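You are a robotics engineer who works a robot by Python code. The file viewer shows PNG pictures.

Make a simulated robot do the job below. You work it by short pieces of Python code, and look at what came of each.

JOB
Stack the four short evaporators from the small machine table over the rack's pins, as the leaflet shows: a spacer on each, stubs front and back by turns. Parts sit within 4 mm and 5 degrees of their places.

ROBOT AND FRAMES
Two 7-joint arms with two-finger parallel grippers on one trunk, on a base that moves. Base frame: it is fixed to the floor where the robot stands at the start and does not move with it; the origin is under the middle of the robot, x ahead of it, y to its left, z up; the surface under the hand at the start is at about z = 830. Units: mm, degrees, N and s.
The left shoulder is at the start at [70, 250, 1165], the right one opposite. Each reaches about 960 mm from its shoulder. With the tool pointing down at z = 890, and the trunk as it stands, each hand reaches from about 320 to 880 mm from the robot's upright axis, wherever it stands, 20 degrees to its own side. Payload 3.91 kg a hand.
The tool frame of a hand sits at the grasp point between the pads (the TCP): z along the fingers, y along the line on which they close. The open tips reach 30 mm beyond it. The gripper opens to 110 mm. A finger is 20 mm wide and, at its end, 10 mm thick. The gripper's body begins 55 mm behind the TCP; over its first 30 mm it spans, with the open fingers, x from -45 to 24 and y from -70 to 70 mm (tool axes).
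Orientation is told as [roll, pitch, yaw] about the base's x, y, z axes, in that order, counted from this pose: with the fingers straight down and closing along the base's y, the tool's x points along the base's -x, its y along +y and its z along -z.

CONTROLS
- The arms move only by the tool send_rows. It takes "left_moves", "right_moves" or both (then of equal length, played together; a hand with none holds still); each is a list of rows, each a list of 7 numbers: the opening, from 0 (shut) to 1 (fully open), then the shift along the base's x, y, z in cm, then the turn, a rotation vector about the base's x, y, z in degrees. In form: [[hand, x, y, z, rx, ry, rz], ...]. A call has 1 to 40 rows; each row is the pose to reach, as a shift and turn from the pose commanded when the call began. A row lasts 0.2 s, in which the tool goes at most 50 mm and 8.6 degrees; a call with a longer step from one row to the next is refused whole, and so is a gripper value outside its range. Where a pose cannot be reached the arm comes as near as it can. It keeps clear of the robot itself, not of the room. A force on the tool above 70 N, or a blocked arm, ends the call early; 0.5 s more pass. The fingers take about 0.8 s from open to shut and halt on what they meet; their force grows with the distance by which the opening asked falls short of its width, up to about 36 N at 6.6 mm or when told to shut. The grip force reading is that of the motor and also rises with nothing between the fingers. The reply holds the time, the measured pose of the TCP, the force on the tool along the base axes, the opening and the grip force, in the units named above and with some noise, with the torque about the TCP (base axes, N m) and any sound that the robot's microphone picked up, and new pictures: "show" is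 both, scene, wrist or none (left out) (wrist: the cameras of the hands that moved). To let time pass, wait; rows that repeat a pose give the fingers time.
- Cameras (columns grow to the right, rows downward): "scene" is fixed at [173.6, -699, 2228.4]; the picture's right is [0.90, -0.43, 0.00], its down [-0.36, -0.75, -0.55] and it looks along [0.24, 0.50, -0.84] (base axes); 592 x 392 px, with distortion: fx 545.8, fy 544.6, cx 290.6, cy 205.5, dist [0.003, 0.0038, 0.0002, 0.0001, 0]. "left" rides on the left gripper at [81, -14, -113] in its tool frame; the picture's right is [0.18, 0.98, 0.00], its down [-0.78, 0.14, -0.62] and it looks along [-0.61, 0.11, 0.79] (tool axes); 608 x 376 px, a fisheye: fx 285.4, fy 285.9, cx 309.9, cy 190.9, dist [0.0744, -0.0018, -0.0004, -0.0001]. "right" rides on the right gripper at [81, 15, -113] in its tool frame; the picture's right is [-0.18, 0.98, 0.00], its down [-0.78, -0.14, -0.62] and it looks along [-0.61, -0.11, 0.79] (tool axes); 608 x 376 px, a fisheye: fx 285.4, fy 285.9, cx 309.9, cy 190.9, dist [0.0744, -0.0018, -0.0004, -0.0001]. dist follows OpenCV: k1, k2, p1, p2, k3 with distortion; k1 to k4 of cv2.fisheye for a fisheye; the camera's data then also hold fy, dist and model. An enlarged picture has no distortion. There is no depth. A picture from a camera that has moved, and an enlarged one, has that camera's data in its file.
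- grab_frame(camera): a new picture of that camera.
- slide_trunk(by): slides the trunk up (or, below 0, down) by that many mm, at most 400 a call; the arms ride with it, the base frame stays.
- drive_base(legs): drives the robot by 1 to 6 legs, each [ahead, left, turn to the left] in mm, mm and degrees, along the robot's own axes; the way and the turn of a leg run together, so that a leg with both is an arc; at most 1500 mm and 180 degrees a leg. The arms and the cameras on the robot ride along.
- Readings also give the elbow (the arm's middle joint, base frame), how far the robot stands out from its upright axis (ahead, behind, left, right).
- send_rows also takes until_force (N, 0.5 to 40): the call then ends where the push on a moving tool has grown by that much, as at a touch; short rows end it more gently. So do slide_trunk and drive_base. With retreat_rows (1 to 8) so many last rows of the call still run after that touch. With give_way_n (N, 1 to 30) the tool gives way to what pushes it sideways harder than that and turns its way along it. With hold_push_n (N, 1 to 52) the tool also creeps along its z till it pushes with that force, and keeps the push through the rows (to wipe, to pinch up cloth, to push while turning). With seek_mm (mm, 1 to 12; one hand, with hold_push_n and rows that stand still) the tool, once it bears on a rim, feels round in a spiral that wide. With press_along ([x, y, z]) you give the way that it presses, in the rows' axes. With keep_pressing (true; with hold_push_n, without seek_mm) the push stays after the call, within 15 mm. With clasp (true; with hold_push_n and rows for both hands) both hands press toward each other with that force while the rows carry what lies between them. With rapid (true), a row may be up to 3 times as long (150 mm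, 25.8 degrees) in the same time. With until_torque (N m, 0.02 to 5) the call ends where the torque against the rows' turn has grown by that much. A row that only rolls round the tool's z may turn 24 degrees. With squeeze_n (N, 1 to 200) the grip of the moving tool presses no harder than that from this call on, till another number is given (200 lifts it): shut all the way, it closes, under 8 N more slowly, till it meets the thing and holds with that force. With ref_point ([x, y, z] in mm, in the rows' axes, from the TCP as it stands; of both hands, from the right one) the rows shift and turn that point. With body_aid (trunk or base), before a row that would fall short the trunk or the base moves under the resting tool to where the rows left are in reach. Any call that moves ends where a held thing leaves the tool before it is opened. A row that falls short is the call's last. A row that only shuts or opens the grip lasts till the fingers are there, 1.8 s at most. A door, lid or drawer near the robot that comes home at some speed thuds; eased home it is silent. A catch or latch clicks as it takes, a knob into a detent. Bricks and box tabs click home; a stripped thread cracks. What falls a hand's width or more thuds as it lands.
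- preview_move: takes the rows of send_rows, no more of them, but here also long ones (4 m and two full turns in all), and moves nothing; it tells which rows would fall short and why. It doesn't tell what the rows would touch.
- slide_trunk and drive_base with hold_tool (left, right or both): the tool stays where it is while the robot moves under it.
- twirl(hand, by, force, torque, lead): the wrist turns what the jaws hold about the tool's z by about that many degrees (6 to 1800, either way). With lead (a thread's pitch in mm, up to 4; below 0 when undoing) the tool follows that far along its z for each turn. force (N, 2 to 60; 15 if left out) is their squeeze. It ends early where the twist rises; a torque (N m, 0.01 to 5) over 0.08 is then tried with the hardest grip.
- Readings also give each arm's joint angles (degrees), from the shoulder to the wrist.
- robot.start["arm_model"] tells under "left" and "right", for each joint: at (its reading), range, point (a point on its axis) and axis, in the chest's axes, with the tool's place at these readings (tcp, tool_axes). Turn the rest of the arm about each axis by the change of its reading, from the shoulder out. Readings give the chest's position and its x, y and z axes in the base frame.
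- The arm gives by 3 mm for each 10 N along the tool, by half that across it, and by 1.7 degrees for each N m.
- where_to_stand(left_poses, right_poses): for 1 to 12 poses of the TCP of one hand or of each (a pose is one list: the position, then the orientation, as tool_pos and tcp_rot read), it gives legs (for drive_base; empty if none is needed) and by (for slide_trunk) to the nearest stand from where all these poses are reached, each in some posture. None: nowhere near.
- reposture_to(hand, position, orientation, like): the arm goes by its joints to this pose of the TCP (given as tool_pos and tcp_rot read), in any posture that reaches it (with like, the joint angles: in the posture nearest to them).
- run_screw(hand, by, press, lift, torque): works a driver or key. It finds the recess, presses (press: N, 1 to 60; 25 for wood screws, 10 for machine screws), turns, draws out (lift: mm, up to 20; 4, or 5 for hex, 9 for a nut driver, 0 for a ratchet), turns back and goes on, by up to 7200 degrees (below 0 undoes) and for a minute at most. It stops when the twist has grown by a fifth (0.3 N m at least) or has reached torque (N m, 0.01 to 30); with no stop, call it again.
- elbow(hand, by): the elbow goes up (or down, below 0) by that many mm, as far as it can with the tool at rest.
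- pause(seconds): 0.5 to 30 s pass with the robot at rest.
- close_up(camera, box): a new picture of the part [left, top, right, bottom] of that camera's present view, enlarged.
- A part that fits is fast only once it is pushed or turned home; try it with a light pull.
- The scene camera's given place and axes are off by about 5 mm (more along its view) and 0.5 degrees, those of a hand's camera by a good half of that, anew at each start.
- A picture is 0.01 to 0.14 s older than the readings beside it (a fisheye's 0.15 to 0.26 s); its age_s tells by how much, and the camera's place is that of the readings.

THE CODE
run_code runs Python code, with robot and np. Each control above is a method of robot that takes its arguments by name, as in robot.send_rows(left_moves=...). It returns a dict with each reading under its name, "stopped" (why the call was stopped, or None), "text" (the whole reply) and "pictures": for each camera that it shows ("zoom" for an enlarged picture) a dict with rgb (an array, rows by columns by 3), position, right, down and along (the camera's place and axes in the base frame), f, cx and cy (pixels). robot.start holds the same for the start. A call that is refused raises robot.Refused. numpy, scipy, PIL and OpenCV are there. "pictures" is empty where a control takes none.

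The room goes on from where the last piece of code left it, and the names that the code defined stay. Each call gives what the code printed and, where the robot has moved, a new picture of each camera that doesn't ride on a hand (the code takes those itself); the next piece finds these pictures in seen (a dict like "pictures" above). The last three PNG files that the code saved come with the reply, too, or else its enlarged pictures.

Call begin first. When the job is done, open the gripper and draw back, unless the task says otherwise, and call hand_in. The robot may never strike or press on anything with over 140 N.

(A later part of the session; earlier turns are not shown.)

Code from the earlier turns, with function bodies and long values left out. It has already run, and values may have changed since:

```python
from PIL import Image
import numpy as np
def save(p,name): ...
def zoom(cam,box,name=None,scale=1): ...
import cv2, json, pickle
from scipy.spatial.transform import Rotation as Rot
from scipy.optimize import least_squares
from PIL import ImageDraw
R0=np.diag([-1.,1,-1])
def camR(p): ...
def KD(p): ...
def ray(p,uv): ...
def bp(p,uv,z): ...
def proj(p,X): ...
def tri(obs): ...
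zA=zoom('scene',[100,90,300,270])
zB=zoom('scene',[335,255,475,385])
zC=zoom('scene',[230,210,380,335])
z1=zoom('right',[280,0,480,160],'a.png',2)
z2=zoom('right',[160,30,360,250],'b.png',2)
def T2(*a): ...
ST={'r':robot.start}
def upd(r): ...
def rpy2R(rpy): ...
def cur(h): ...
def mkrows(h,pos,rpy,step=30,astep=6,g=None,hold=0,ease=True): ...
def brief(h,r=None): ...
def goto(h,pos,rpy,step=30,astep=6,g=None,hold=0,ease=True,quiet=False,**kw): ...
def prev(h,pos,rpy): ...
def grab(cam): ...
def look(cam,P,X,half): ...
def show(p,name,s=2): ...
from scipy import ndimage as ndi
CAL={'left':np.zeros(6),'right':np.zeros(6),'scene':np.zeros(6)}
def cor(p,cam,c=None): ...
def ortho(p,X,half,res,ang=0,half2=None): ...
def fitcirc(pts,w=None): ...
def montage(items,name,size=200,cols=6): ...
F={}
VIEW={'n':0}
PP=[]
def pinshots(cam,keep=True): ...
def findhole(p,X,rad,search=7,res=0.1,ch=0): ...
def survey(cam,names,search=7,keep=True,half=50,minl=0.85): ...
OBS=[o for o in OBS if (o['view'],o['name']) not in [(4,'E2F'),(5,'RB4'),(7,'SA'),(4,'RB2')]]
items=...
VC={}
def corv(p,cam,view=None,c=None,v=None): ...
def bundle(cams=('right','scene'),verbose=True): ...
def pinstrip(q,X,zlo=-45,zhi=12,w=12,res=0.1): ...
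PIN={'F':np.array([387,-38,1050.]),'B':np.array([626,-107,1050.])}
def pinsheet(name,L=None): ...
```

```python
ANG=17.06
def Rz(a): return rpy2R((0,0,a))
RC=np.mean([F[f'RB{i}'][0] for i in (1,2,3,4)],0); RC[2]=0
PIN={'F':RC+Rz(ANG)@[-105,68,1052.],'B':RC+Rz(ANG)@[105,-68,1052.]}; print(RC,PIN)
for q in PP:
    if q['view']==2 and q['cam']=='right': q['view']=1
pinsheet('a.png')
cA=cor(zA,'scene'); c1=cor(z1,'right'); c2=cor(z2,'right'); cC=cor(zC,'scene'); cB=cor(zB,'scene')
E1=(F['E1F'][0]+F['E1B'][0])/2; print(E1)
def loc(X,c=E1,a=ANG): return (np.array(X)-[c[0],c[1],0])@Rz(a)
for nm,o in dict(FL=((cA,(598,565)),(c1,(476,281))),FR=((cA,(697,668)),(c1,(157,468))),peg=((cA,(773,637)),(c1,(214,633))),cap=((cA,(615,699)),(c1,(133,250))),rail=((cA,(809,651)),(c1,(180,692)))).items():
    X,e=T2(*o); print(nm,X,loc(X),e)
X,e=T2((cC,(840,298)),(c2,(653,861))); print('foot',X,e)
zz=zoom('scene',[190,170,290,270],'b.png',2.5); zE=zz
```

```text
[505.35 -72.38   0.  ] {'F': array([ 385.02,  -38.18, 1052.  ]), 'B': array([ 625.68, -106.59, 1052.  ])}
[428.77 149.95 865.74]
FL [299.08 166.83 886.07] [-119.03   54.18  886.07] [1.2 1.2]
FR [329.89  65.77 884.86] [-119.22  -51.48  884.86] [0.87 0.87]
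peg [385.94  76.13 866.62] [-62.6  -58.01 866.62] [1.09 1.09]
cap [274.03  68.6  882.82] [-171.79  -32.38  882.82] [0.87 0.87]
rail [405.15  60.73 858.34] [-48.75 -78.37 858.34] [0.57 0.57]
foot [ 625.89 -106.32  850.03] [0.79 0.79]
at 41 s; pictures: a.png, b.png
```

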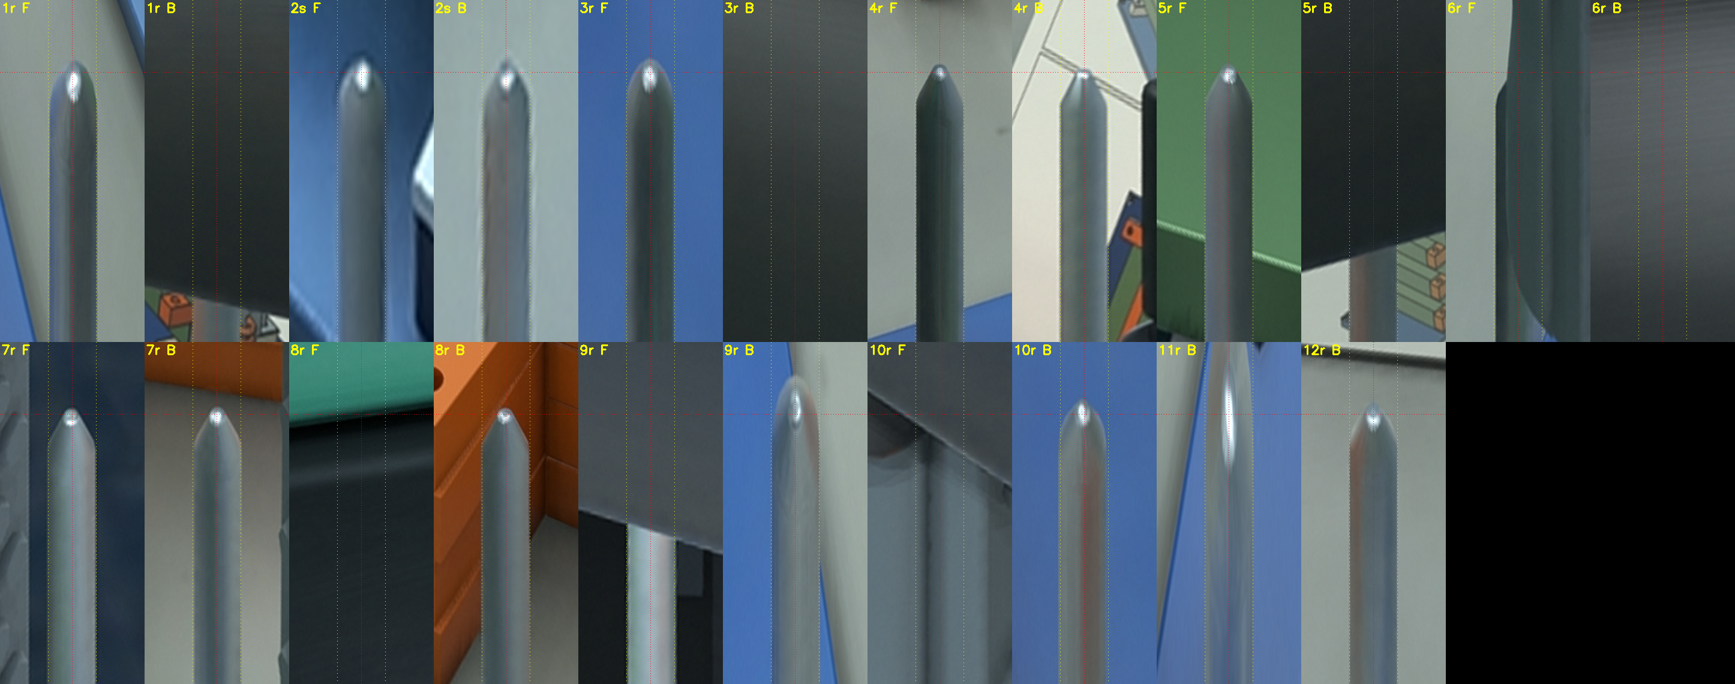

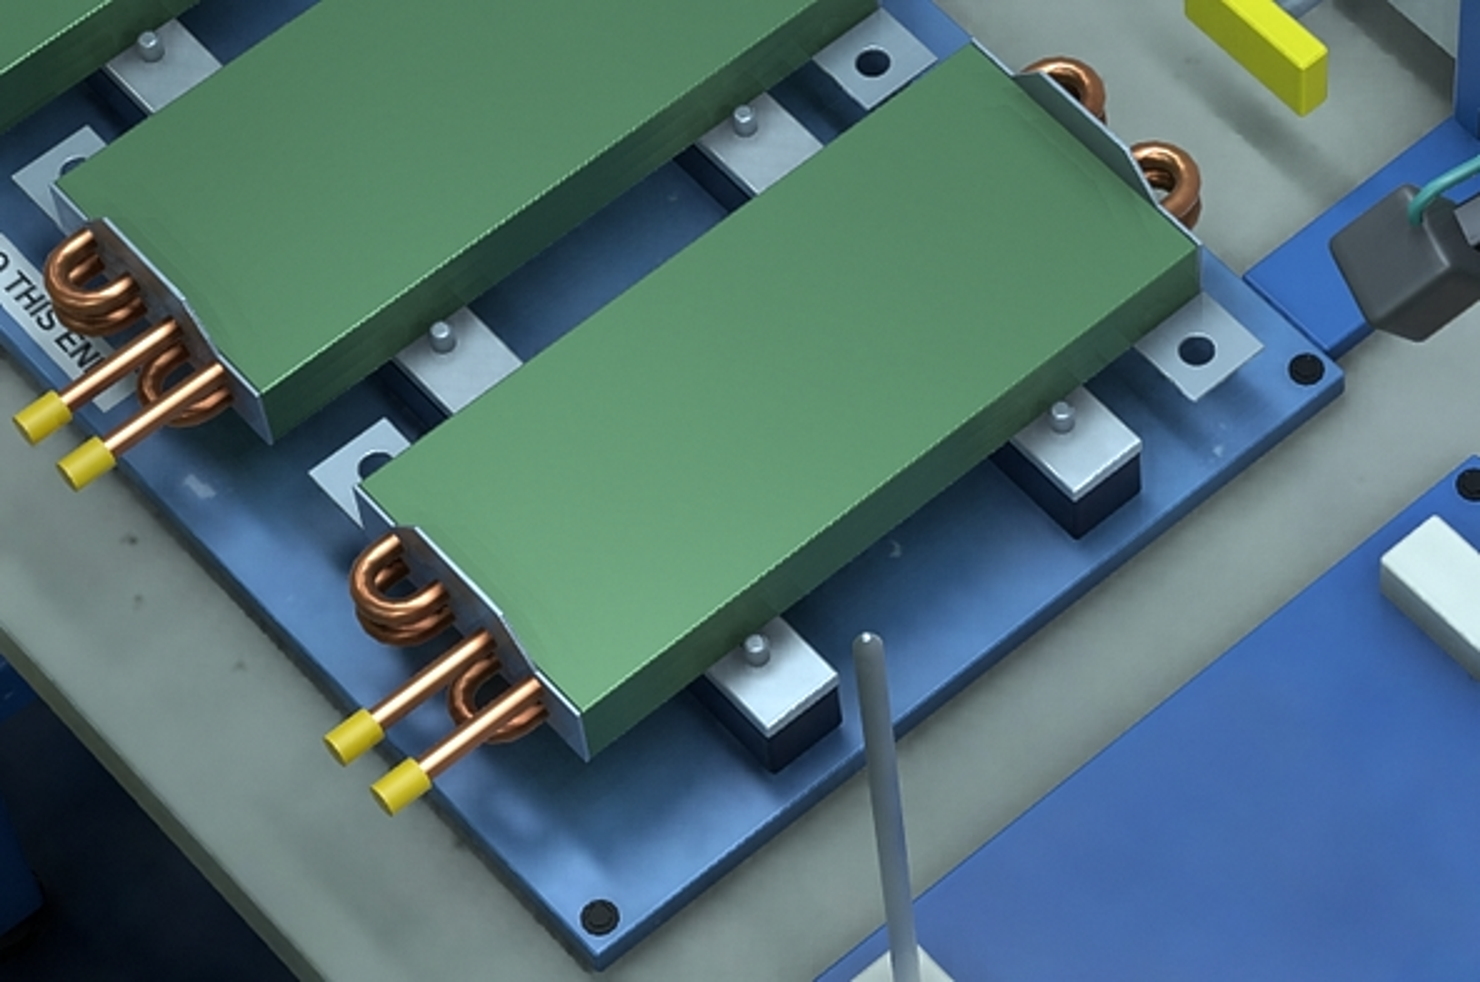

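```python
def orthogrid(p,X,hu,hv,res,ang,name=None,tick=10,marks=()):
    im,W=ortho(p,X,hu,res,ang,hv); I=Image.fromarray(im); d=ImageDraw.Draw(I)
    for u in range(-int(hu//tick)*tick,int(hu)+1,tick):
        y=(hu-u)/res; d.line([0,y,8,y],fill=(255,255,0)); d.text((10,y-5),str(u),fill=(255,255,0))
    for v in range(-int(hv//tick)*tick,int(hv)+1,tick):
        x=(hv-v)/res; d.line([x,0,x,8],fill=(255,255,0)); d.text((x-6,10),str(v),fill=(255,255,0))
    for u,v in marks:
        x=(hv-v)/res;y=(hu-u)/res; d.line([x-5,y,x+5,y],fill=(255,0,0)); d.line([x,y-5,x,y+5],fill=(255,0,0))
    if name: I.save(name)
    return np.array(I)
SC0=np.mean([F[n][0] for n in('SA','SB','SC','SD')],0); print(SC0)
a=orthogrid(cB,SC0,135,95,0.25,17.72,marks=[(105,68),(-105,-68),(118,80),(-118,-80),(0,12),(0,-12)])
b=orthogrid(cor(zE,'scene'),(E1[0],E1[1],886),135,95,0.25,17.03,marks=[(120,52),(-120,-52),(120,-52),(-120,52)])
show(np.hstack([a,b]),'a.png',1)
goto('right',(345,125,1150),(0,0,17),hold=2)
goto('right',(345,125,1040),(0,0,17),hold=2); upd(robot.pause(seconds=0.5))
it,o=survey('right',['RB1','RB2','RB3','RB4','MB1','E1F','E1B','E2B','E2F']); vE=VIEW['n']
P=grab('right'); zF=look('right',cor(P,'right'),(E1[0],E1[1],886),125); show(zF,'b.png',2)
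```

```text
[ 683.66 -335.18  901.76]
right t 44.7 pos [344.6, 126.1, 1151.9] rot [0.2, 0.0, 17.1] F [0.3, -0.1, 0.4] T [0.0, 0.01, 0.01] w 110.3 gf 0.1 | J [120.6, 1.5, -87.7, 106.6, -60.0, 84.2, -93.0] elb [413.8, -240.2, 1371.8] 
right t 46.4 pos [344.4, 124.4, 1040.1] rot [0.2, 0.0, 17.2] F [0.3, -0.2, -0.5] T [-0.01, -0.02, 0.01] w 110.3 gf 0.1 | J [113.4, -0.7, -97.2, 112.0, -70.7, 74.8, -88.5] elb [437.4, -224.6, 1318.8]
at 47 s; pictures: scene, a.png, b.png
```

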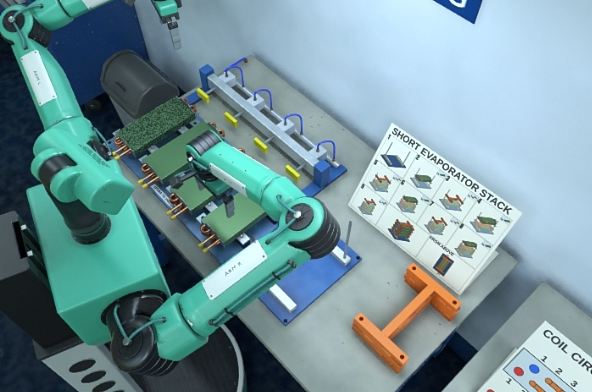

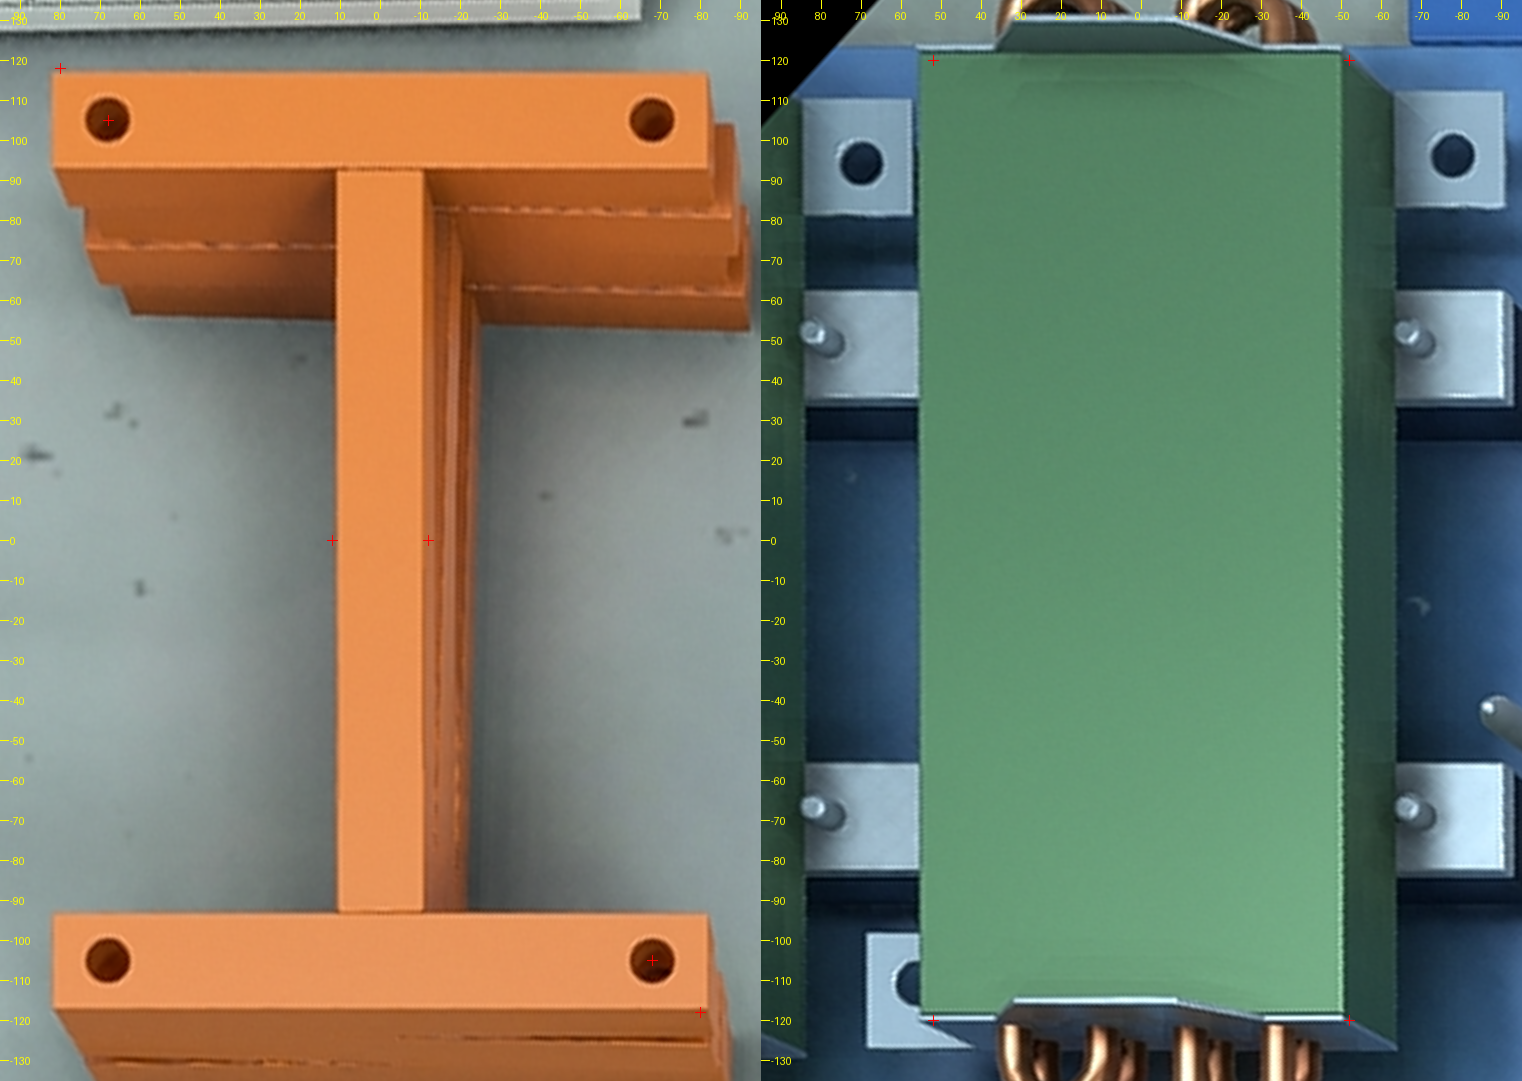

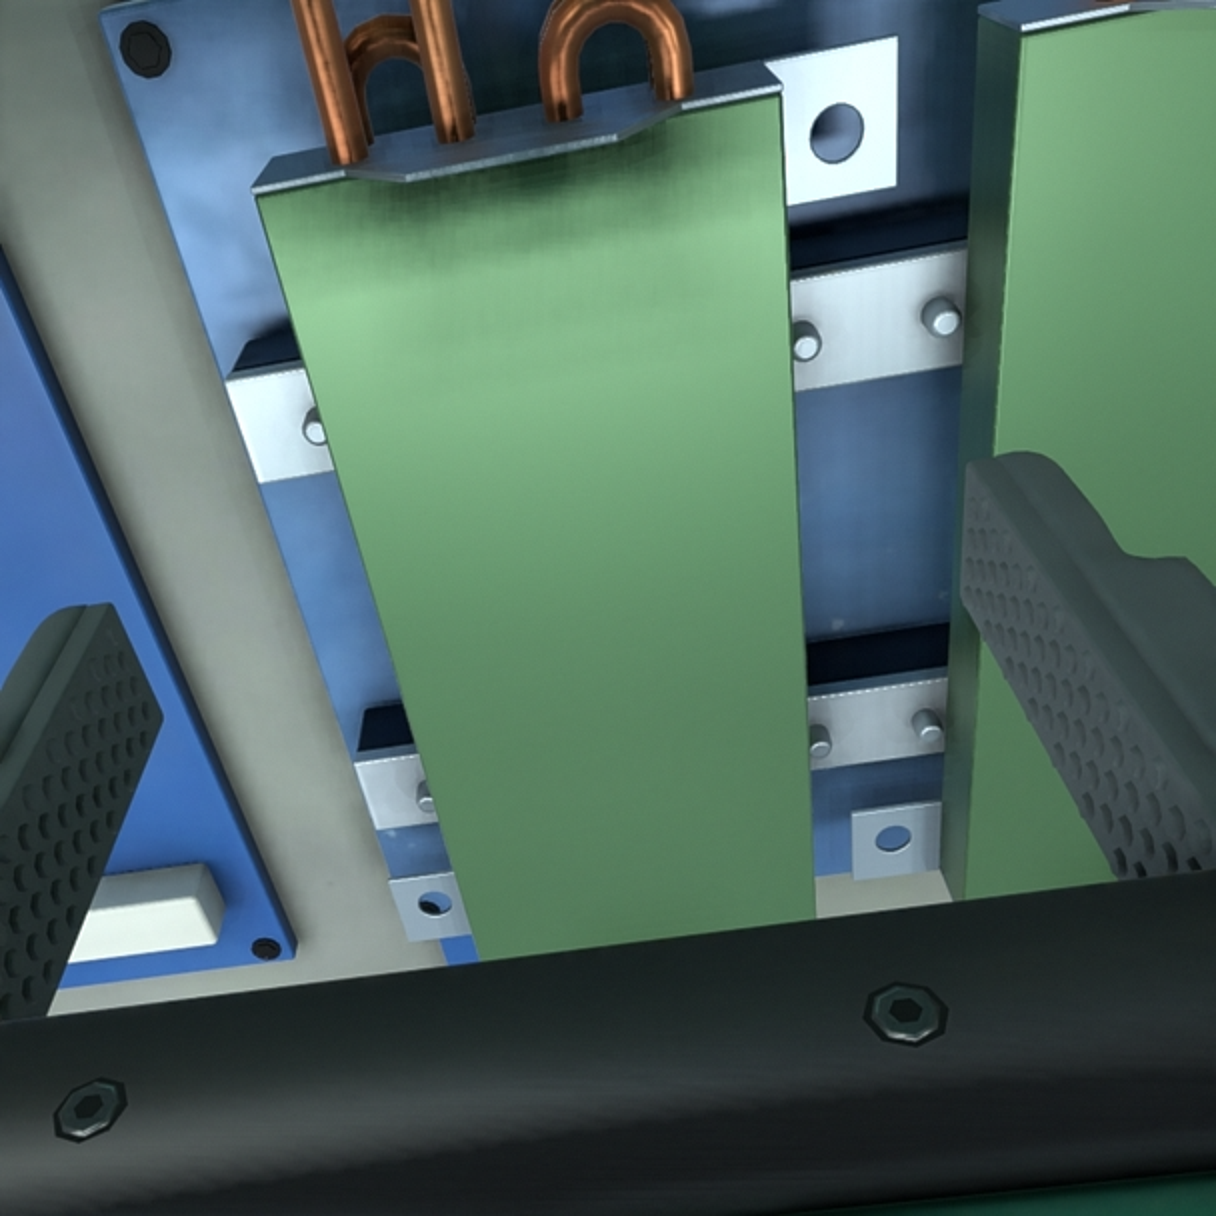

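```python
goto('right',(345,125,1190),(0,0,17))
goto('right',(480,-400,1190),(0,0,-10),hold=1)
AM=robot.start['arm_model']
def fk(h,q,r=None):
    r=r or ST['r']; m=AM[h]; R=np.eye(3); t=np.zeros(3); pts=[]
    for i in range(7):
        p=np.array(m['point'][i]); a=np.array(m['axis'][i]); a=a/np.linalg.norm(a)
        pts.append(R@p+t)
        Ri=Rot.from_rotvec(a*(q[i]-m['at'][i]),degrees=True).as_matrix()
        t=R@(p-Ri@p)+t; R=R@Ri
    pts.append(R@np.array(m['tcp'])+t); TA=R@np.array(m['tool_axes']).T
    C=np.array(r['chest axes']).T; c=np.array(r['chest position'])
    return np.array(pts)@C.T+c,C@TA
def ik(h,pos,rpy,like,w=0.02):
    Rt=rpy2R(rpy)@R0; lo,hi=np.array(AM[h]['range'],float).T
    def f(q):
        p,R=fk(h,q); return np.r_[p[-1]-pos,3*Rot.from_matrix(R@Rt.T).as_rotvec(degrees=True),w*(q-like)]
    s=least_squares(f,np.clip(like,lo+1,hi-1),bounds=(lo,hi)); return s.x,np.abs(s.fun[:6]).max(),fk(h,s.x)[0]
print(fk('right',ST['r']['right_joint angles'])[0])
like=np.array([112,30,-95,105,115,-90,100.])
for pos,rpy in [((409,480,1200),(0,0,17)),((296,585,885),(0,0,17)),((340,440,885),(0,0,17)),((429,150,885),(0,0,17)),((505,-72,1090),(0,0,17)),((505,-72,870),(0,0,17))]:
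    q,e,p=ik('left',np.array(pos),rpy,like); print(pos,q,round(e,2),'elbow',p[3],'wrist',p[5])
```

```text
right t 48.9 pos [344.3, 124.2, 1188.9] rot [-0.2, -0.1, 16.9] F [-0.7, 0.5, 0.5] T [0.01, -0.03, -0.01] w 110.3 gf 0.1 | J [122.9, 1.9, -84.9, 103.7, -57.0, 87.8, -94.1] elb [404.9, -242.2, 1386.3] 
right t 54.2 pos [479.7, -400.3, 1189.0] rot [0.0, -0.3, -10.0] F [-0.3, -0.6, -0.4] T [-0.01, -0.01, 0.04] w 110.3 gf 0.1 | J [119.6, 69.2, -91.7, 108.2, -71.4, 110.8, -127.7] elb [211.1, -619.9, 1241.1] 
[[  69.9  -175.5  1163.51]
 [  69.9  -251.1  1163.44]
 [ 106.9  -363.34 1184.3 ]
 [ 209.91 -618.01 1241.79]
 [ 302.47 -559.18 1290.43]
 [ 475.89 -401.05 1381.11]
 [ 476.28 -400.98 1326.11]
 [ 477.24 -400.93 1191.12]]
(409, 480, 1200) [ 149.48   81.26 -118.55  111.25  109.79 -115.     49.25] 0.02 elbow [ 117.76  641.48 1227.44] wrist [ 409.04  479.95 1389.99]
(296, 585, 885) [  90.85  112.12 -105.56  120.98   82.09  -77.54   26.77] 0.01 elbow [ -62.82  626.67 1157.6 ] wrist [ 296.06  584.96 1075.  ]
(340, 440, 885) [  93.62   96.35 -110.59  133.33   77.95  -77.96   55.32] 0.01 elbow [  44.69  648.5  1156.35] wrist [ 340.05  439.94 1075.01]
(429, 150, 885) [  94.27   41.82 -110.57  126.51   81.87  -73.81  102.27] 0.01 elbow [ 380.12  501.7  1180.95] wrist [ 429.02  149.92 1075.01]
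(505, -72, 1090) [110.06   9.2  -95.9   94.39 109.6  -86.01 100.5 ] 0.0 elbow [ 444.49  293.08 1299.08] wrist [ 505.01  -72.07 1280.  ]
(505, -72, 870) [  92.3     6.97 -108.08   94.88   90.84  -71.98  104.41] 0.0 elbow [ 469.21  278.67 1174.26] wrist [ 505.01  -72.07 1060.01]
at 54 s; pictures: scene
```

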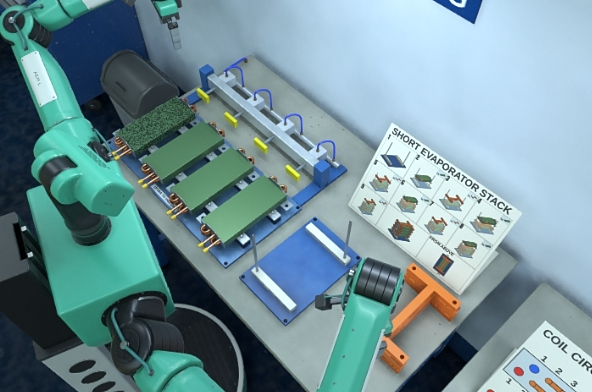

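```python
SCENE0=grab('scene')
F['E3B'][0]=F['E2B'][0]+(F['E2B'][0]-F['E1B'][0]); F['E4B']=[F['E2B'][0]+2*(F['E2B'][0]-F['E1B'][0]),6.0]
for i in (2,3,4): F[f'E{i}F']=[F[f'E{i}B'][0]+(F['E1F'][0]-F['E1B'][0]),6.0]
items,o=survey('scene',list(F)); print({n:o[n]['X'] for n in o})
r=upd(robot.slide_trunk(by=100)); brief('left');brief('right'); print(r['chest position'])
q,e,p=ik('left',np.array((430,400,1230)),(0,0,17),np.array([108,60,-90,110,108,-100,70.])); print(q,e,p[3])
r=upd(robot.reposture_to(hand='left',position=[430,400,1230],orientation=[0,0,17],like=[float(x) for x in q])); print(r['text'])
montage(items,'a.png',150,10)
```

```text
{'RB1': array([ 396.62, -198.86,  832.76]), 'RB2': array([ 666.19, -116.14,  832.74]), 'RB3': array([344.45, -28.65, 832.66]), 'RB4': array([614.14,  54.05, 832.75]), 'MB1': array([315.77,  30.54, 834.69]), 'SB': array([ 763.01, -238.41,  901.79]), 'SC': array([ 604.25, -431.89,  901.78]), 'SD': array([ 804.45, -367.95,  901.66]), 'E1B': array([549.02, 115.63, 865.94]), 'E2B': array([503.16, 258.48, 865.69]), 'E3B': array([461.21, 402.67, 865.44])}
left t 56.0 pos [409.2, 579.6, 1332.0] rot [-0.1, 0.1, 0.0] F [-0.2, 0.4, -1.1] T [0.02, -0.01, -0.01] w 110.1 gf 0.1 | J [13.5, 111.5, 6.0, 97.7, 114.5, -106.0, 9.7] elb [56.2, 621.2, 1418.4] 
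right t 56.0 pos [481.0, -399.8, 1289.9] rot [0.0, -0.2, -9.9] F [0.2, 0.9, 0.8] T [-0.04, -0.01, -0.01] w 110.3 gf 0.0 | J [120.0, 69.2, -92.4, 108.2, -71.4, 110.5, -127.8] elb [210.3, -619.9, 1346.2] 
[3.2, 1.5, 1262.7]
[ 111.55   77.51  -87.85  119.98  106.22 -107.45   62.09] 0.0013337615242221545 [ 168.37  635.26 1303.75]
t: 61.0
left_tool_pos: [429.6, 399.3, 1230.4]
left_tcp_rot: [0.0, 0.1, 16.9]
left_wrist_force: [0.6, 0.3, -0.8]
left_ft_torque: [0.04, -0.02, -0.01]
left_width: 110.1
left_gripper_force: 0.1
left_joint angles: [110.2, 77.5, -85.6, 120.4, 106.5, -108.3, 62.6]
left_elbow: [168.9, 634.5, 1301.8]
right_tool_pos: [481.2, -400.0, 1290.1]
right_tcp_rot: [-0.1, -0.1, -10.1]
right_wrist_force: [-0.4, 0.0, 0.3]
right_ft_torque: [0.01, 0.02, 0.04]
right_width: 110.3
right_gripper_force: 0.1
right_joint angles: [120.1, 69.0, -92.1, 107.9, -71.2, 111.0, -127.8]
right_elbow: [208.3, -616.9, 1342.4]
trunk travel left (down, up): [-700.0, 240.0]
robot x, y, heading: [-1.3, -1.9, -0.1]
stands out: [537.0, 290.0, 710.0, 690.0]
chest position: [4.7, 0.8, 1261.1]
chest axes: [[1.0, 0.0, -0.0027], [0.0, 1.0, -0.0001], [0.0027, 0.0001, 1.0]]
at 61 s; pictures: scene, a.png
```

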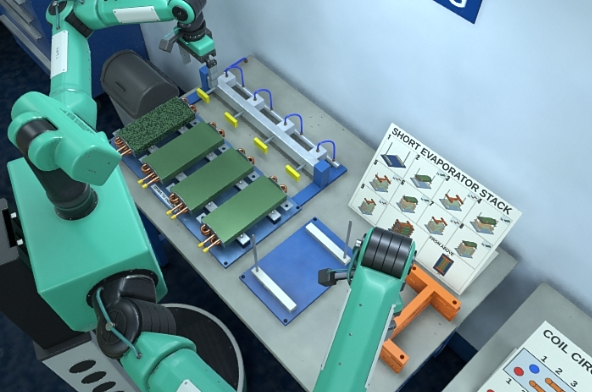

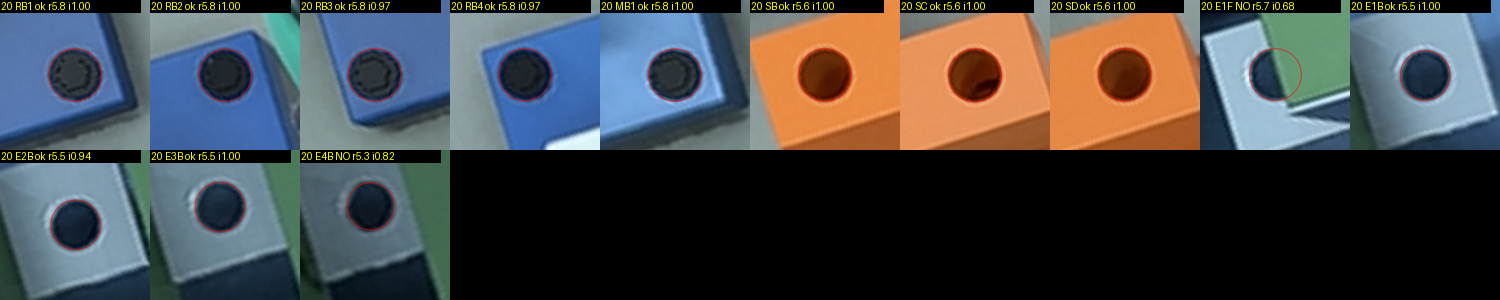

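```python
F['E3B'][0]=o['E3B']['X']; F['E4B'][0]=F['E3B'][0]+Rz(ANG)@[0,150,0]
for i in (2,3,4): F[f'E{i}F'][0]=F[f'E{i}B'][0]+(F['E1F'][0]-F['E1B'][0])
items=[]
def tab(c,u,v,z,a=ANG): return np.array([c[0],c[1],0])+Rz(a)@[u,v,z]
for pos,rpy in [(tab(E1,-70,500,1130),(0,0,17)),(tab(E1,-70,375,1130),(0,0,17)),(tab(E1,-70,225,1130),(0,0,17)),(tab(E1,-70,75,1130),(0,0,17)),(tab(RC,-90,30,1170),(0,0,17)),(tab(RC,0,150,1170),(0,0,-73)),(tab(RC,80,40,1170),(0,0,-163)),(tab(E1,60,225,1170),(0,0,-163))]:
    goto('left',pos,rpy,hold=2); upd(robot.pause(seconds=0.5))
    it,o=survey('left',list(F),search=9); items+=it
montage(items,'a.png',150,10)
bundle(('right','scene','left'))
```

```text
left t 64.1 pos [215.8, 606.4, 1129.3] rot [0.0, 0.1, 16.9] F [-0.5, -1.4, -0.3] T [-0.01, -0.02, 0.01] w 110.1 gf 0.0 | J [89.7, 126.5, -80.4, 125.4, 95.6, -97.6, 16.1] elb [-151.7, 582.1, 1270.1] 
left t 66.5 pos [251.5, 489.2, 1131.1] rot [0.0, -0.1, 17.3] F [-0.4, -0.3, 0.3] T [-0.01, 0.04, 0.01] w 110.1 gf 0.0 | J [89.9, 117.4, -78.9, 139.9, 98.4, -97.0, 40.3] elb [-97.0, 613.1, 1271.4] 
left t 68.3 pos [267.7, 439.1, 1130.7] rot [0.0, -0.2, 17.3] F [-0.5, 0.3, -0.3] T [0.03, -0.04, 0.02] w 110.1 gf 0.1 | J [88.2, 109.8, -76.6, 144.2, 99.8, -96.3, 52.2] elb [-46.0, 630.0, 1276.7] 
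left t 69.3 pos [270.7, 434.8, 1130.5] rot [0.0, 0.0, 17.2] F [-0.3, -0.8, -0.9] T [0.02, -0.01, -0.02] w 110.1 gf 0.0 | J [88.1, 108.8, -76.3, 144.2, 99.9, -96.3, 53.3] elb [-40.8, 633.8, 1278.4] 
left t 70.4 pos [273.6, 432.0, 1130.5] rot [-0.2, 0.4, 17.2] F [-0.5, 0.1, -0.8] T [0.0, -0.01, 0.0] w 110.1 gf 0.0 | J [88.0, 108.1, -76.2, 143.9, 100.4, -96.3, 53.7] elb [-35.9, 637.3, 1278.7] 
left t 71.8 pos [276.4, 425.3, 1132.6] rot [-0.3, 0.3, 15.3] F [0.1, 0.8, 1.1] T [-0.02, 0.02, 0.0] w 110.1 gf 0.2 | J [90.4, 106.4, -78.0, 144.1, 100.5, -97.2, 53.7] elb [-27.6, 640.9, 1271.7] 
left t 80.1 pos [571.0, -9.3, 1169.1] rot [-0.3, 0.1, -162.9] F [-0.6, -0.1, -0.2] T [0.01, 0.0, 0.03] w 110.1 gf 0.2 | J [93.5, 15.5, -80.0, 91.0, 93.5, -101.1, -87.0] elb [456.8, 340.2, 1292.6] 
left t 85.0 pos [420.4, 381.6, 1170.6] rot [0.3, -0.2, -163.0] F [0.5, -0.3, 1.0] T [-0.01, 0.0, -0.02] w 110.1 gf 0.0 | J [87.9, 79.0, -71.2, 126.6, 100.1, -103.3, -114.3] elb [163.7, 638.6, 1273.7] 
right [-1.65 -0.64 -0.21  0.39 -0.36 -0.05]
scene [ 1.55  0.79 -1.75 -0.1   0.06 -0.09]
left [ 3.62  0.93  1.46  0.13  0.23 -0.17]
RB1 [ 396.52 -198.8   832.5 ] 12
RB2 [ 666.38 -116.15  832.49] 12
RB3 [344.37 -28.51 832.43] 11
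RB4 [614.22  54.15 832.49] 14
MB1 [315.74  30.73 834.49] 11
SA [ 562.86 -302.51  901.69] 12
SB [ 763.13 -238.6   901.64] 10
SC [ 604.26 -432.14  901.64] 10
SD [ 804.52 -368.29  901.53] 7
E1F [308.43 184.51 865.42] 11
E1B [549.25 115.82 865.64] 9
E2B [503.38 258.87 865.52] 6
E3B [461.37 402.8  865.54] 7
E2F [262.78 327.56 865.64] 7
E4B [415.62 545.56 865.77] 7
E3F [220.89 471.66 865.81] 6
E4F [175.27 614.55 865.47] 2
view 1 [ 0.55  0.32  0.13 -0.02 -0.02 -0.04]
view 3 [ 0.03 -0.34 -0.68 -0.    0.11 -0.01]
view 4 [-0.24  0.23 -0.26  0.06  0.03  0.02]
view 5 [-0.23  0.03 -0.1  -0.04  0.03  0.01]
view 6 [-0.11 -0.02 -0.12  0.01  0.09 -0.06]
view 7 [ 0.05  0.15  0.53 -0.1  -0.   -0.08]
view 8 [ 0.38 -0.02  0.27 -0.05 -0.01 -0.  ]
view 9 [0.06 0.69 0.28 0.09 0.02 0.03]
view 10 [-0.21 -0.25 -0.27 -0.04  0.05  0.05]
view 11 [-0.01 -0.25  0.02 -0.08 -0.04  0.02]
view 12 [-0.18  0.01  0.5   0.04  0.01  0.05]
view 19 [ 0.25  0.17 -0.32 -0.03  0.01  0.01]
view 21 [ 0.03 -0.03 -0.04  0.   -0.03  0.02]
view 22 [-0.07 -0.13 -0.01 -0.01  0.02  0.03]
view 23 [-0.03 -0.07  0.06 -0.08  0.01  0.  ]
view 24 [ 0.21  0.17 -0.38  0.07 -0.    0.  ]
view 25 [ 0.1   0.09 -0.32  0.05  0.05 -0.02]
view 26 [-0.4  -0.29  0.4  -0.05  0.06 -0.03]
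view 27 [-0.15 -0.01 -0.17  0.07  0.06 -0.  ]
view 28 [ 0.04 -0.33  0.5  -0.09  0.05 -0.02]
rms 0.049547760283085364 []
at 86 s; pictures: scene, a.png
```

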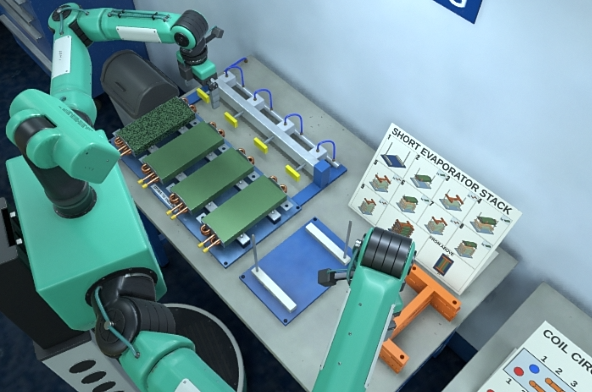

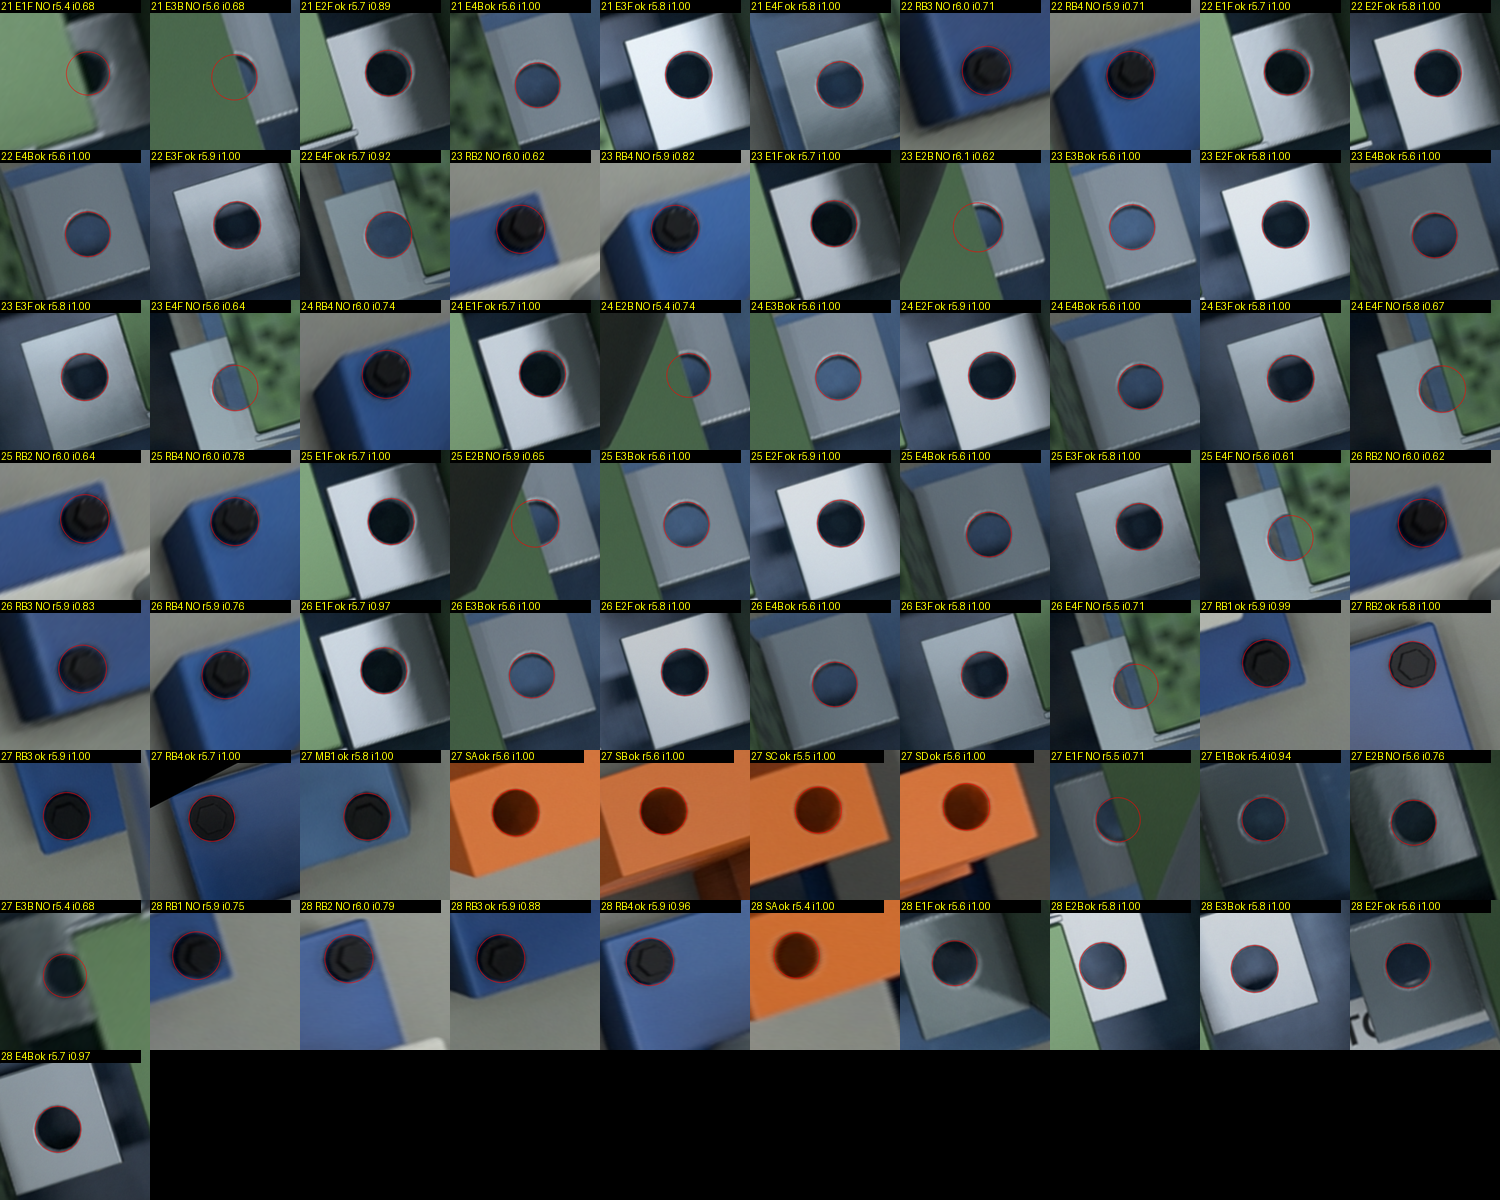

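```python
def perr(h,pos,rpy):
    p,R=cur(h); Rt=rpy2R(rpy) if np.shape(rpy)==(3,) else rpy
    return np.array(pos)-p,Rot.from_matrix(Rt@R.T).as_rotvec(degrees=True)
def go(h,pos,rpy,**kw):
    rows=mkrows(h,pos,rpy,kw.get('step',30),kw.get('astep',6))
    t=robot.preview_move(**{h+'_moves':rows})['text']
    if 'every row is in reach' not in t: raise RuntimeError(t)
    r=goto(h,pos,rpy,**kw); dp,dr=perr(h,pos,rpy)
    if r['stopped'] or np.linalg.norm(dp)>5 or np.linalg.norm(dr)>2: raise RuntimeError(r['text'])
    return r
def fine(h,pos,rpy,tol=0.35,atol=0.15,n=4,**kw):
    for i in range(n):
        dp,dr=perr(h,pos,rpy)
        if np.abs(dp).max()<tol and np.abs(dr).max()<atol: break
        assert np.linalg.norm(dp)<8
        r=goto(h,pos,rpy,hold=2,quiet=True,**kw)
        if r['stopped']: break
    print('fine',i,*perr(h,pos,rpy),'F',ST['r'][h+'_wrist_force'])
RC=np.mean([F[f'RB{i}'][0] for i in (1,2,3,4)],0); RC[2]=0
d=F['RB2'][0]-F['RB1'][0]+F['RB4'][0]-F['RB3'][0]; ANG=np.degrees(np.arctan2(d[1],d[0]))
PIN={'F':RC+Rz(ANG)@[-105,68,1052.],'B':RC+Rz(ANG)@[105,-68,1052.]}; print(RC,ANG,PIN)
DI=np.degrees(np.arctan2(68,105)); EV={}
for i in (1,2,3,4):
    a,b=F[f'E{i}F'][0],F[f'E{i}B'][0]; d=b-a; EV[i]=((a+b)/2,np.degrees(np.arctan2(d[1],d[0]))+DI); print(i,EV[i],np.linalg.norm(d))
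c,a=EV[1]
go('left',tab(c,20,100,1130),(0,0,-73))
go('left',tab(c,-3,0,1100),(0,0,a))
go('left',tab(c,-3,0,930,a),(0,0,a),hold=2); fine('left',tab(c,-3,0,930,a),(0,0,a))
upd(robot.pause(seconds=0.5))
P=grab('left'); show(P,'a.png'); zz=robot.close_up(camera='left',box=[150,0,470,260])['pictures']['zoom']
def overlay(p,segs,name,s=2):
    im=Image.fromarray(p['rgb']); im=im.resize((int(im.width*s),int(im.height*s)),Image.BICUBIC); d=ImageDraw.Draw(im)
    for A,B,col in segs:
        pts=(proj(p,np.linspace(A,B,40))+.5)*s-.5
        for q in pts: d.ellipse([q[0]-.8,q[1]-.8,q[0]+.8,q[1]+.8],fill=col)
    im.save(name)
def toolpt(h,x): 
    p,R=cur(h); return p+R@R0@np.array(x,float)
segs=[(tab(c,-120,s*52.5,891,a),tab(c,120,s*52.5,891,a),(255,0,0)) for s in(1,-1)]+[(toolpt('left',(-10,s*55,30)),toolpt('left',(10,s*55,30)),(255,255,0)) for s in (1,-1)]
overlay(cor(zz,'left'),segs,'b.png')
```

```text
[505.37 -72.33   0.  ] 17.02947381322191 {'F': array([ 385.06,  -38.06, 1052.  ]), 'B': array([ 625.68, -106.6 , 1052.  ])}
1 (array([428.84, 150.17, 865.53]), np.float64(17.007647214782843)) 250.42753266009484
2 (array([383.08, 293.21, 865.58]), np.float64(16.994289757363852)) 250.21171546507026
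3 (array([341.13, 437.23, 865.67]), np.float64(16.949212836512405)) 250.13702365812452
4 (array([295.44, 580.06, 865.62]), np.float64(16.912632995904918)) 250.05020273101704
left t 89.6 pos [417.9, 252.3, 1130.6] rot [-0.1, 0.2, -73.0] F [0.5, 0.5, -1.2] T [-0.01, 0.0, 0.01] w 110.1 gf 0.3 | J [88.0, 61.3, -77.5, 132.3, 96.6, -98.8, -1.7] elb [276.3, 593.0, 1265.4] 
left t 94.3 pos [427.1, 149.0, 1097.7] rot [0.2, 0.1, 16.7] F [0.1, -0.2, 0.0] T [0.01, 0.0, 0.0] w 110.1 gf 0.0 | J [89.7, 44.3, -84.4, 129.2, 93.1, -94.4, 101.7] elb [369.5, 514.7, 1261.0] 
left t 96.8 pos [424.0, 148.5, 931.5] rot [0.0, -0.2, 17.3] F [0.0, 0.0, -0.3] T [0.02, 0.01, -0.01] w 110.1 gf 0.1 | J [72.2, 43.5, -95.5, 124.8, 68.8, -83.1, 100.4] elb [358.7, 511.5, 1176.6] 
fine 3 [-0.83  0.19  0.5 ] [0.1  0.35 0.11] F [0.3, 0.0, -0.4]
at 100 s; pictures: scene, a.png, b.png
```

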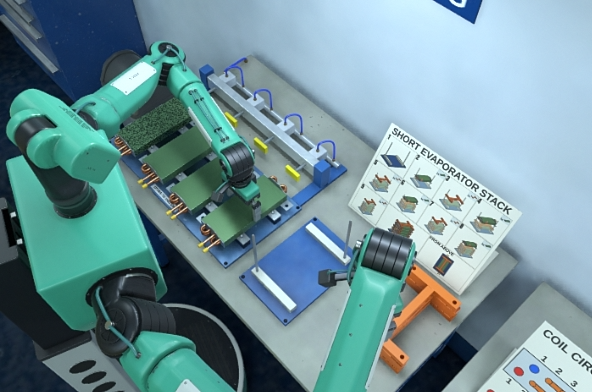

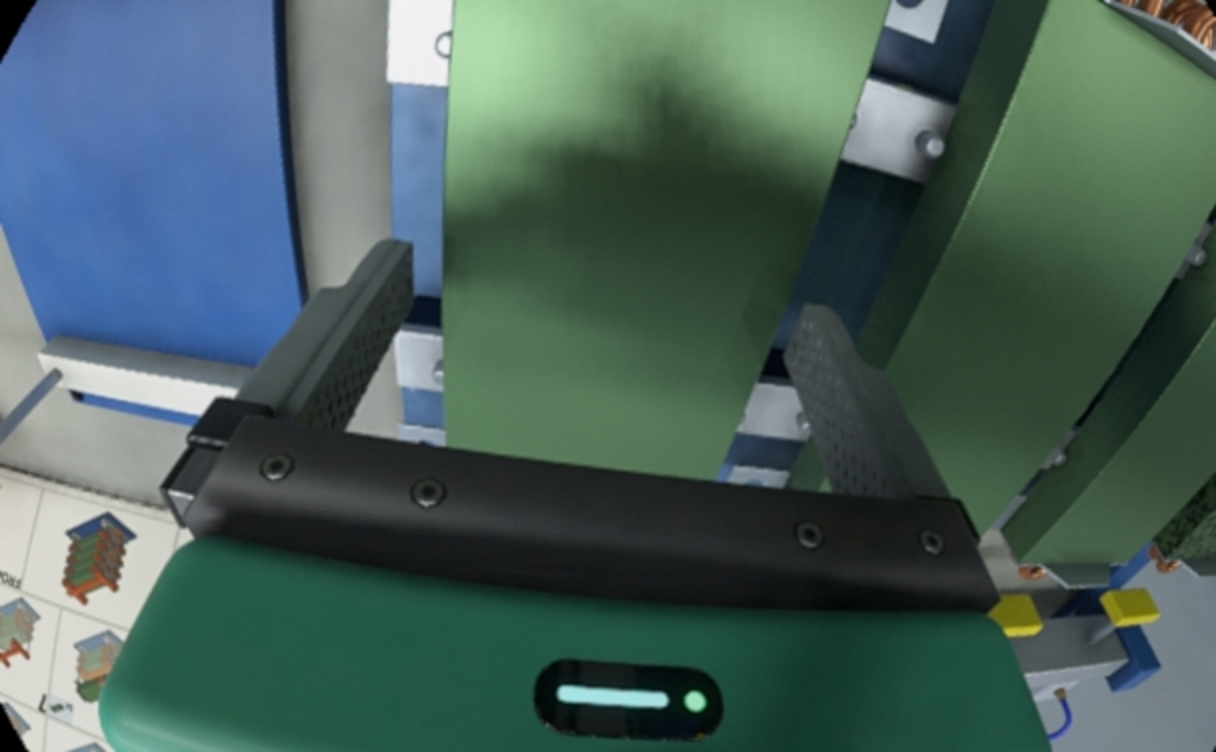

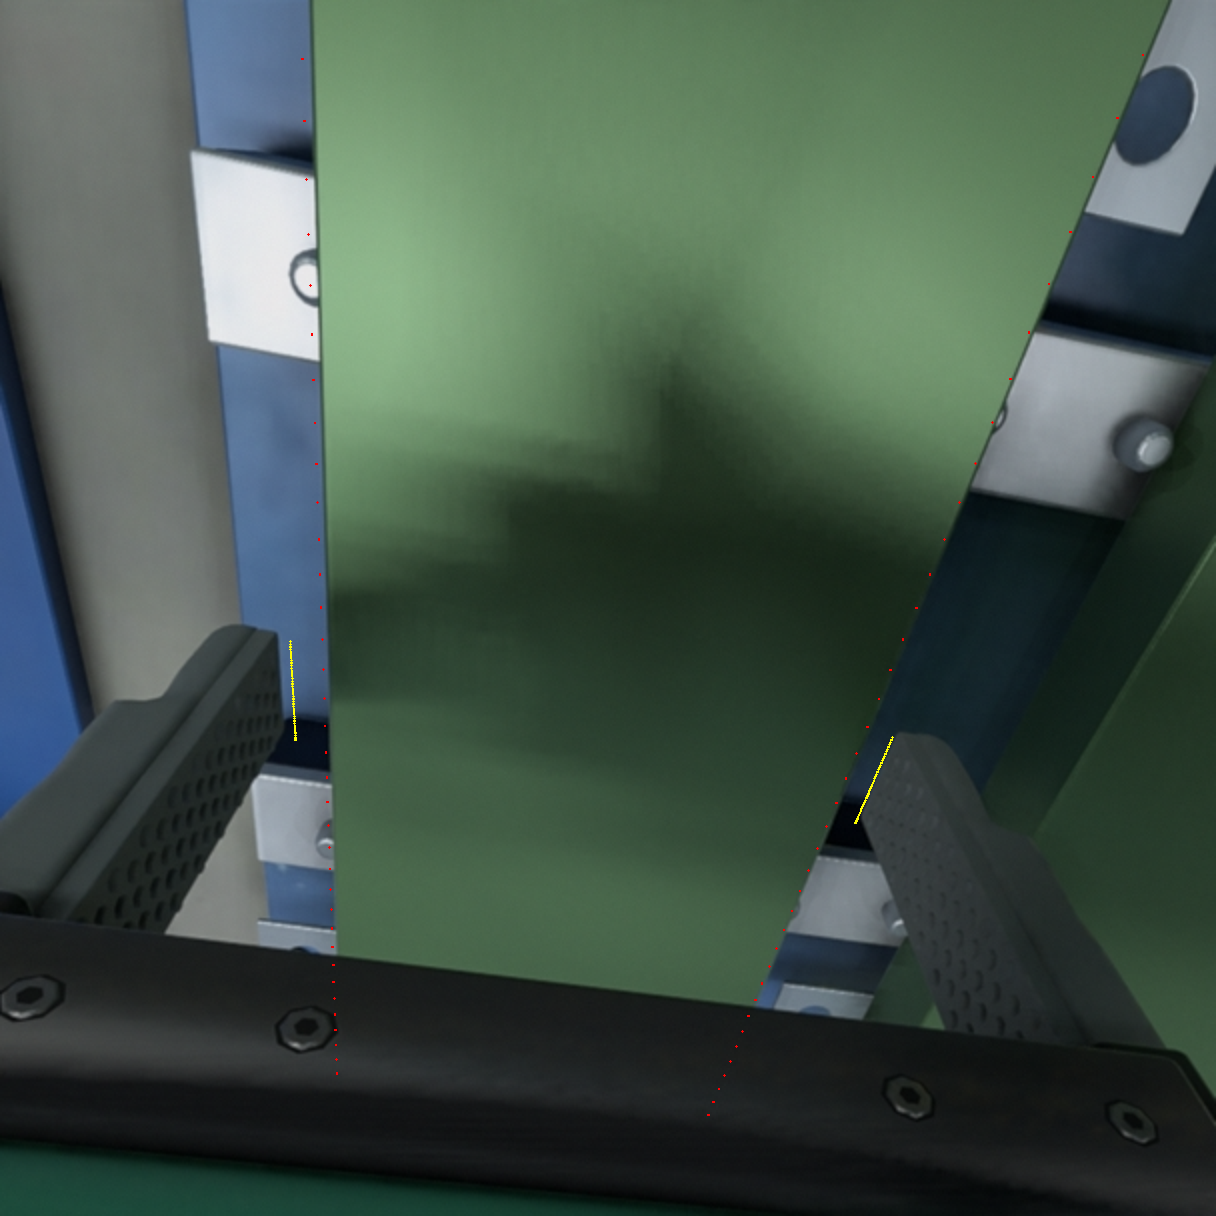

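```python
pz=cor(zz,'left'); p,R=cur('left')
def intool(h,X):
    p,R=cur(h); return (np.array(X)-p)@(R@R0)
for zt in (27,30,33):
    print(zt,intool('left',bp(pz,np.array([[277,634],[284,716],[897,738],[863,818]])/2-.25,p[2]-zt)).round(1).tolist())
print('edges',intool('left',bp(pz,np.array([[313,50],[325,500],[337,950],[1150,48],[965,500],[758,1000]])/2-.25,891)).round(1).tolist())
h=findhole(pz,F['E1F'][0],6); print(h['X'],h['r'],h['inl'],intool('left',h['X']),F['E1F'][0])
show(h['vis'],'a.png',1.5)
tg=tab(c,-3,0,930,a)
for i in range(4):
    goto('left',tg,(0,0,a),hold=2,quiet=True); print(*perr('left',tg,(0,0,a)),end=' | '); upd(robot.pause(seconds=1.0)); print(*perr('left',tg,(0,0,a)))
```

```text
27 [[12.5, -56.2, 27.1], [-3.4, -56.0, 27.2], [11.7, 54.3, 26.7], [-6.5, 54.5, 26.8]]
30 [[11.0, -57.2, 30.1], [-5.3, -56.9, 30.2], [10.2, 55.7, 29.8], [-8.4, 56.0, 29.8]]
33 [[9.4, -58.2, 33.2], [-7.1, -57.9, 33.2], [8.7, 57.1, 32.8], [-10.4, 57.4, 32.9]]
edges [[88.1, -50.7, 38.2], [32.3, -50.7, 38.5], [-73.8, -50.7, 39.1], [106.5, 53.4, 37.8], [50.8, 53.8, 38.0], [-72.6, 53.9, 38.7]]
[307.84 184.97 865.42] 5.738502867138328 0.8333333333333334 [103.7   69.22  63.3 ] [308.43 184.51 865.42]
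[-0.43  1.09  0.3 ] [ 0.06 -0.19 -0.19] | [-0.33  1.19  0.3 ] [ 0.06 -0.19 -0.19]
[ 1.77 -1.71  0.1 ] [ 0.06 -0.19 -0.19] | [ 1.77 -1.81  0.1 ] [ 0.06 -0.19 -0.19]
[-0.03  1.89 -0.1 ] [0.23 0.28 0.31] | [0.07 1.79 0.1 ] [0.13 0.25 0.31]
[-1.63 -1.51  0.8 ] [-0.16 -0.15 -0.19] | [-1.53 -1.41  0.7 ] [-0.07 -0.12 -0.19]
at 107 s; pictures: scene, a.png
```

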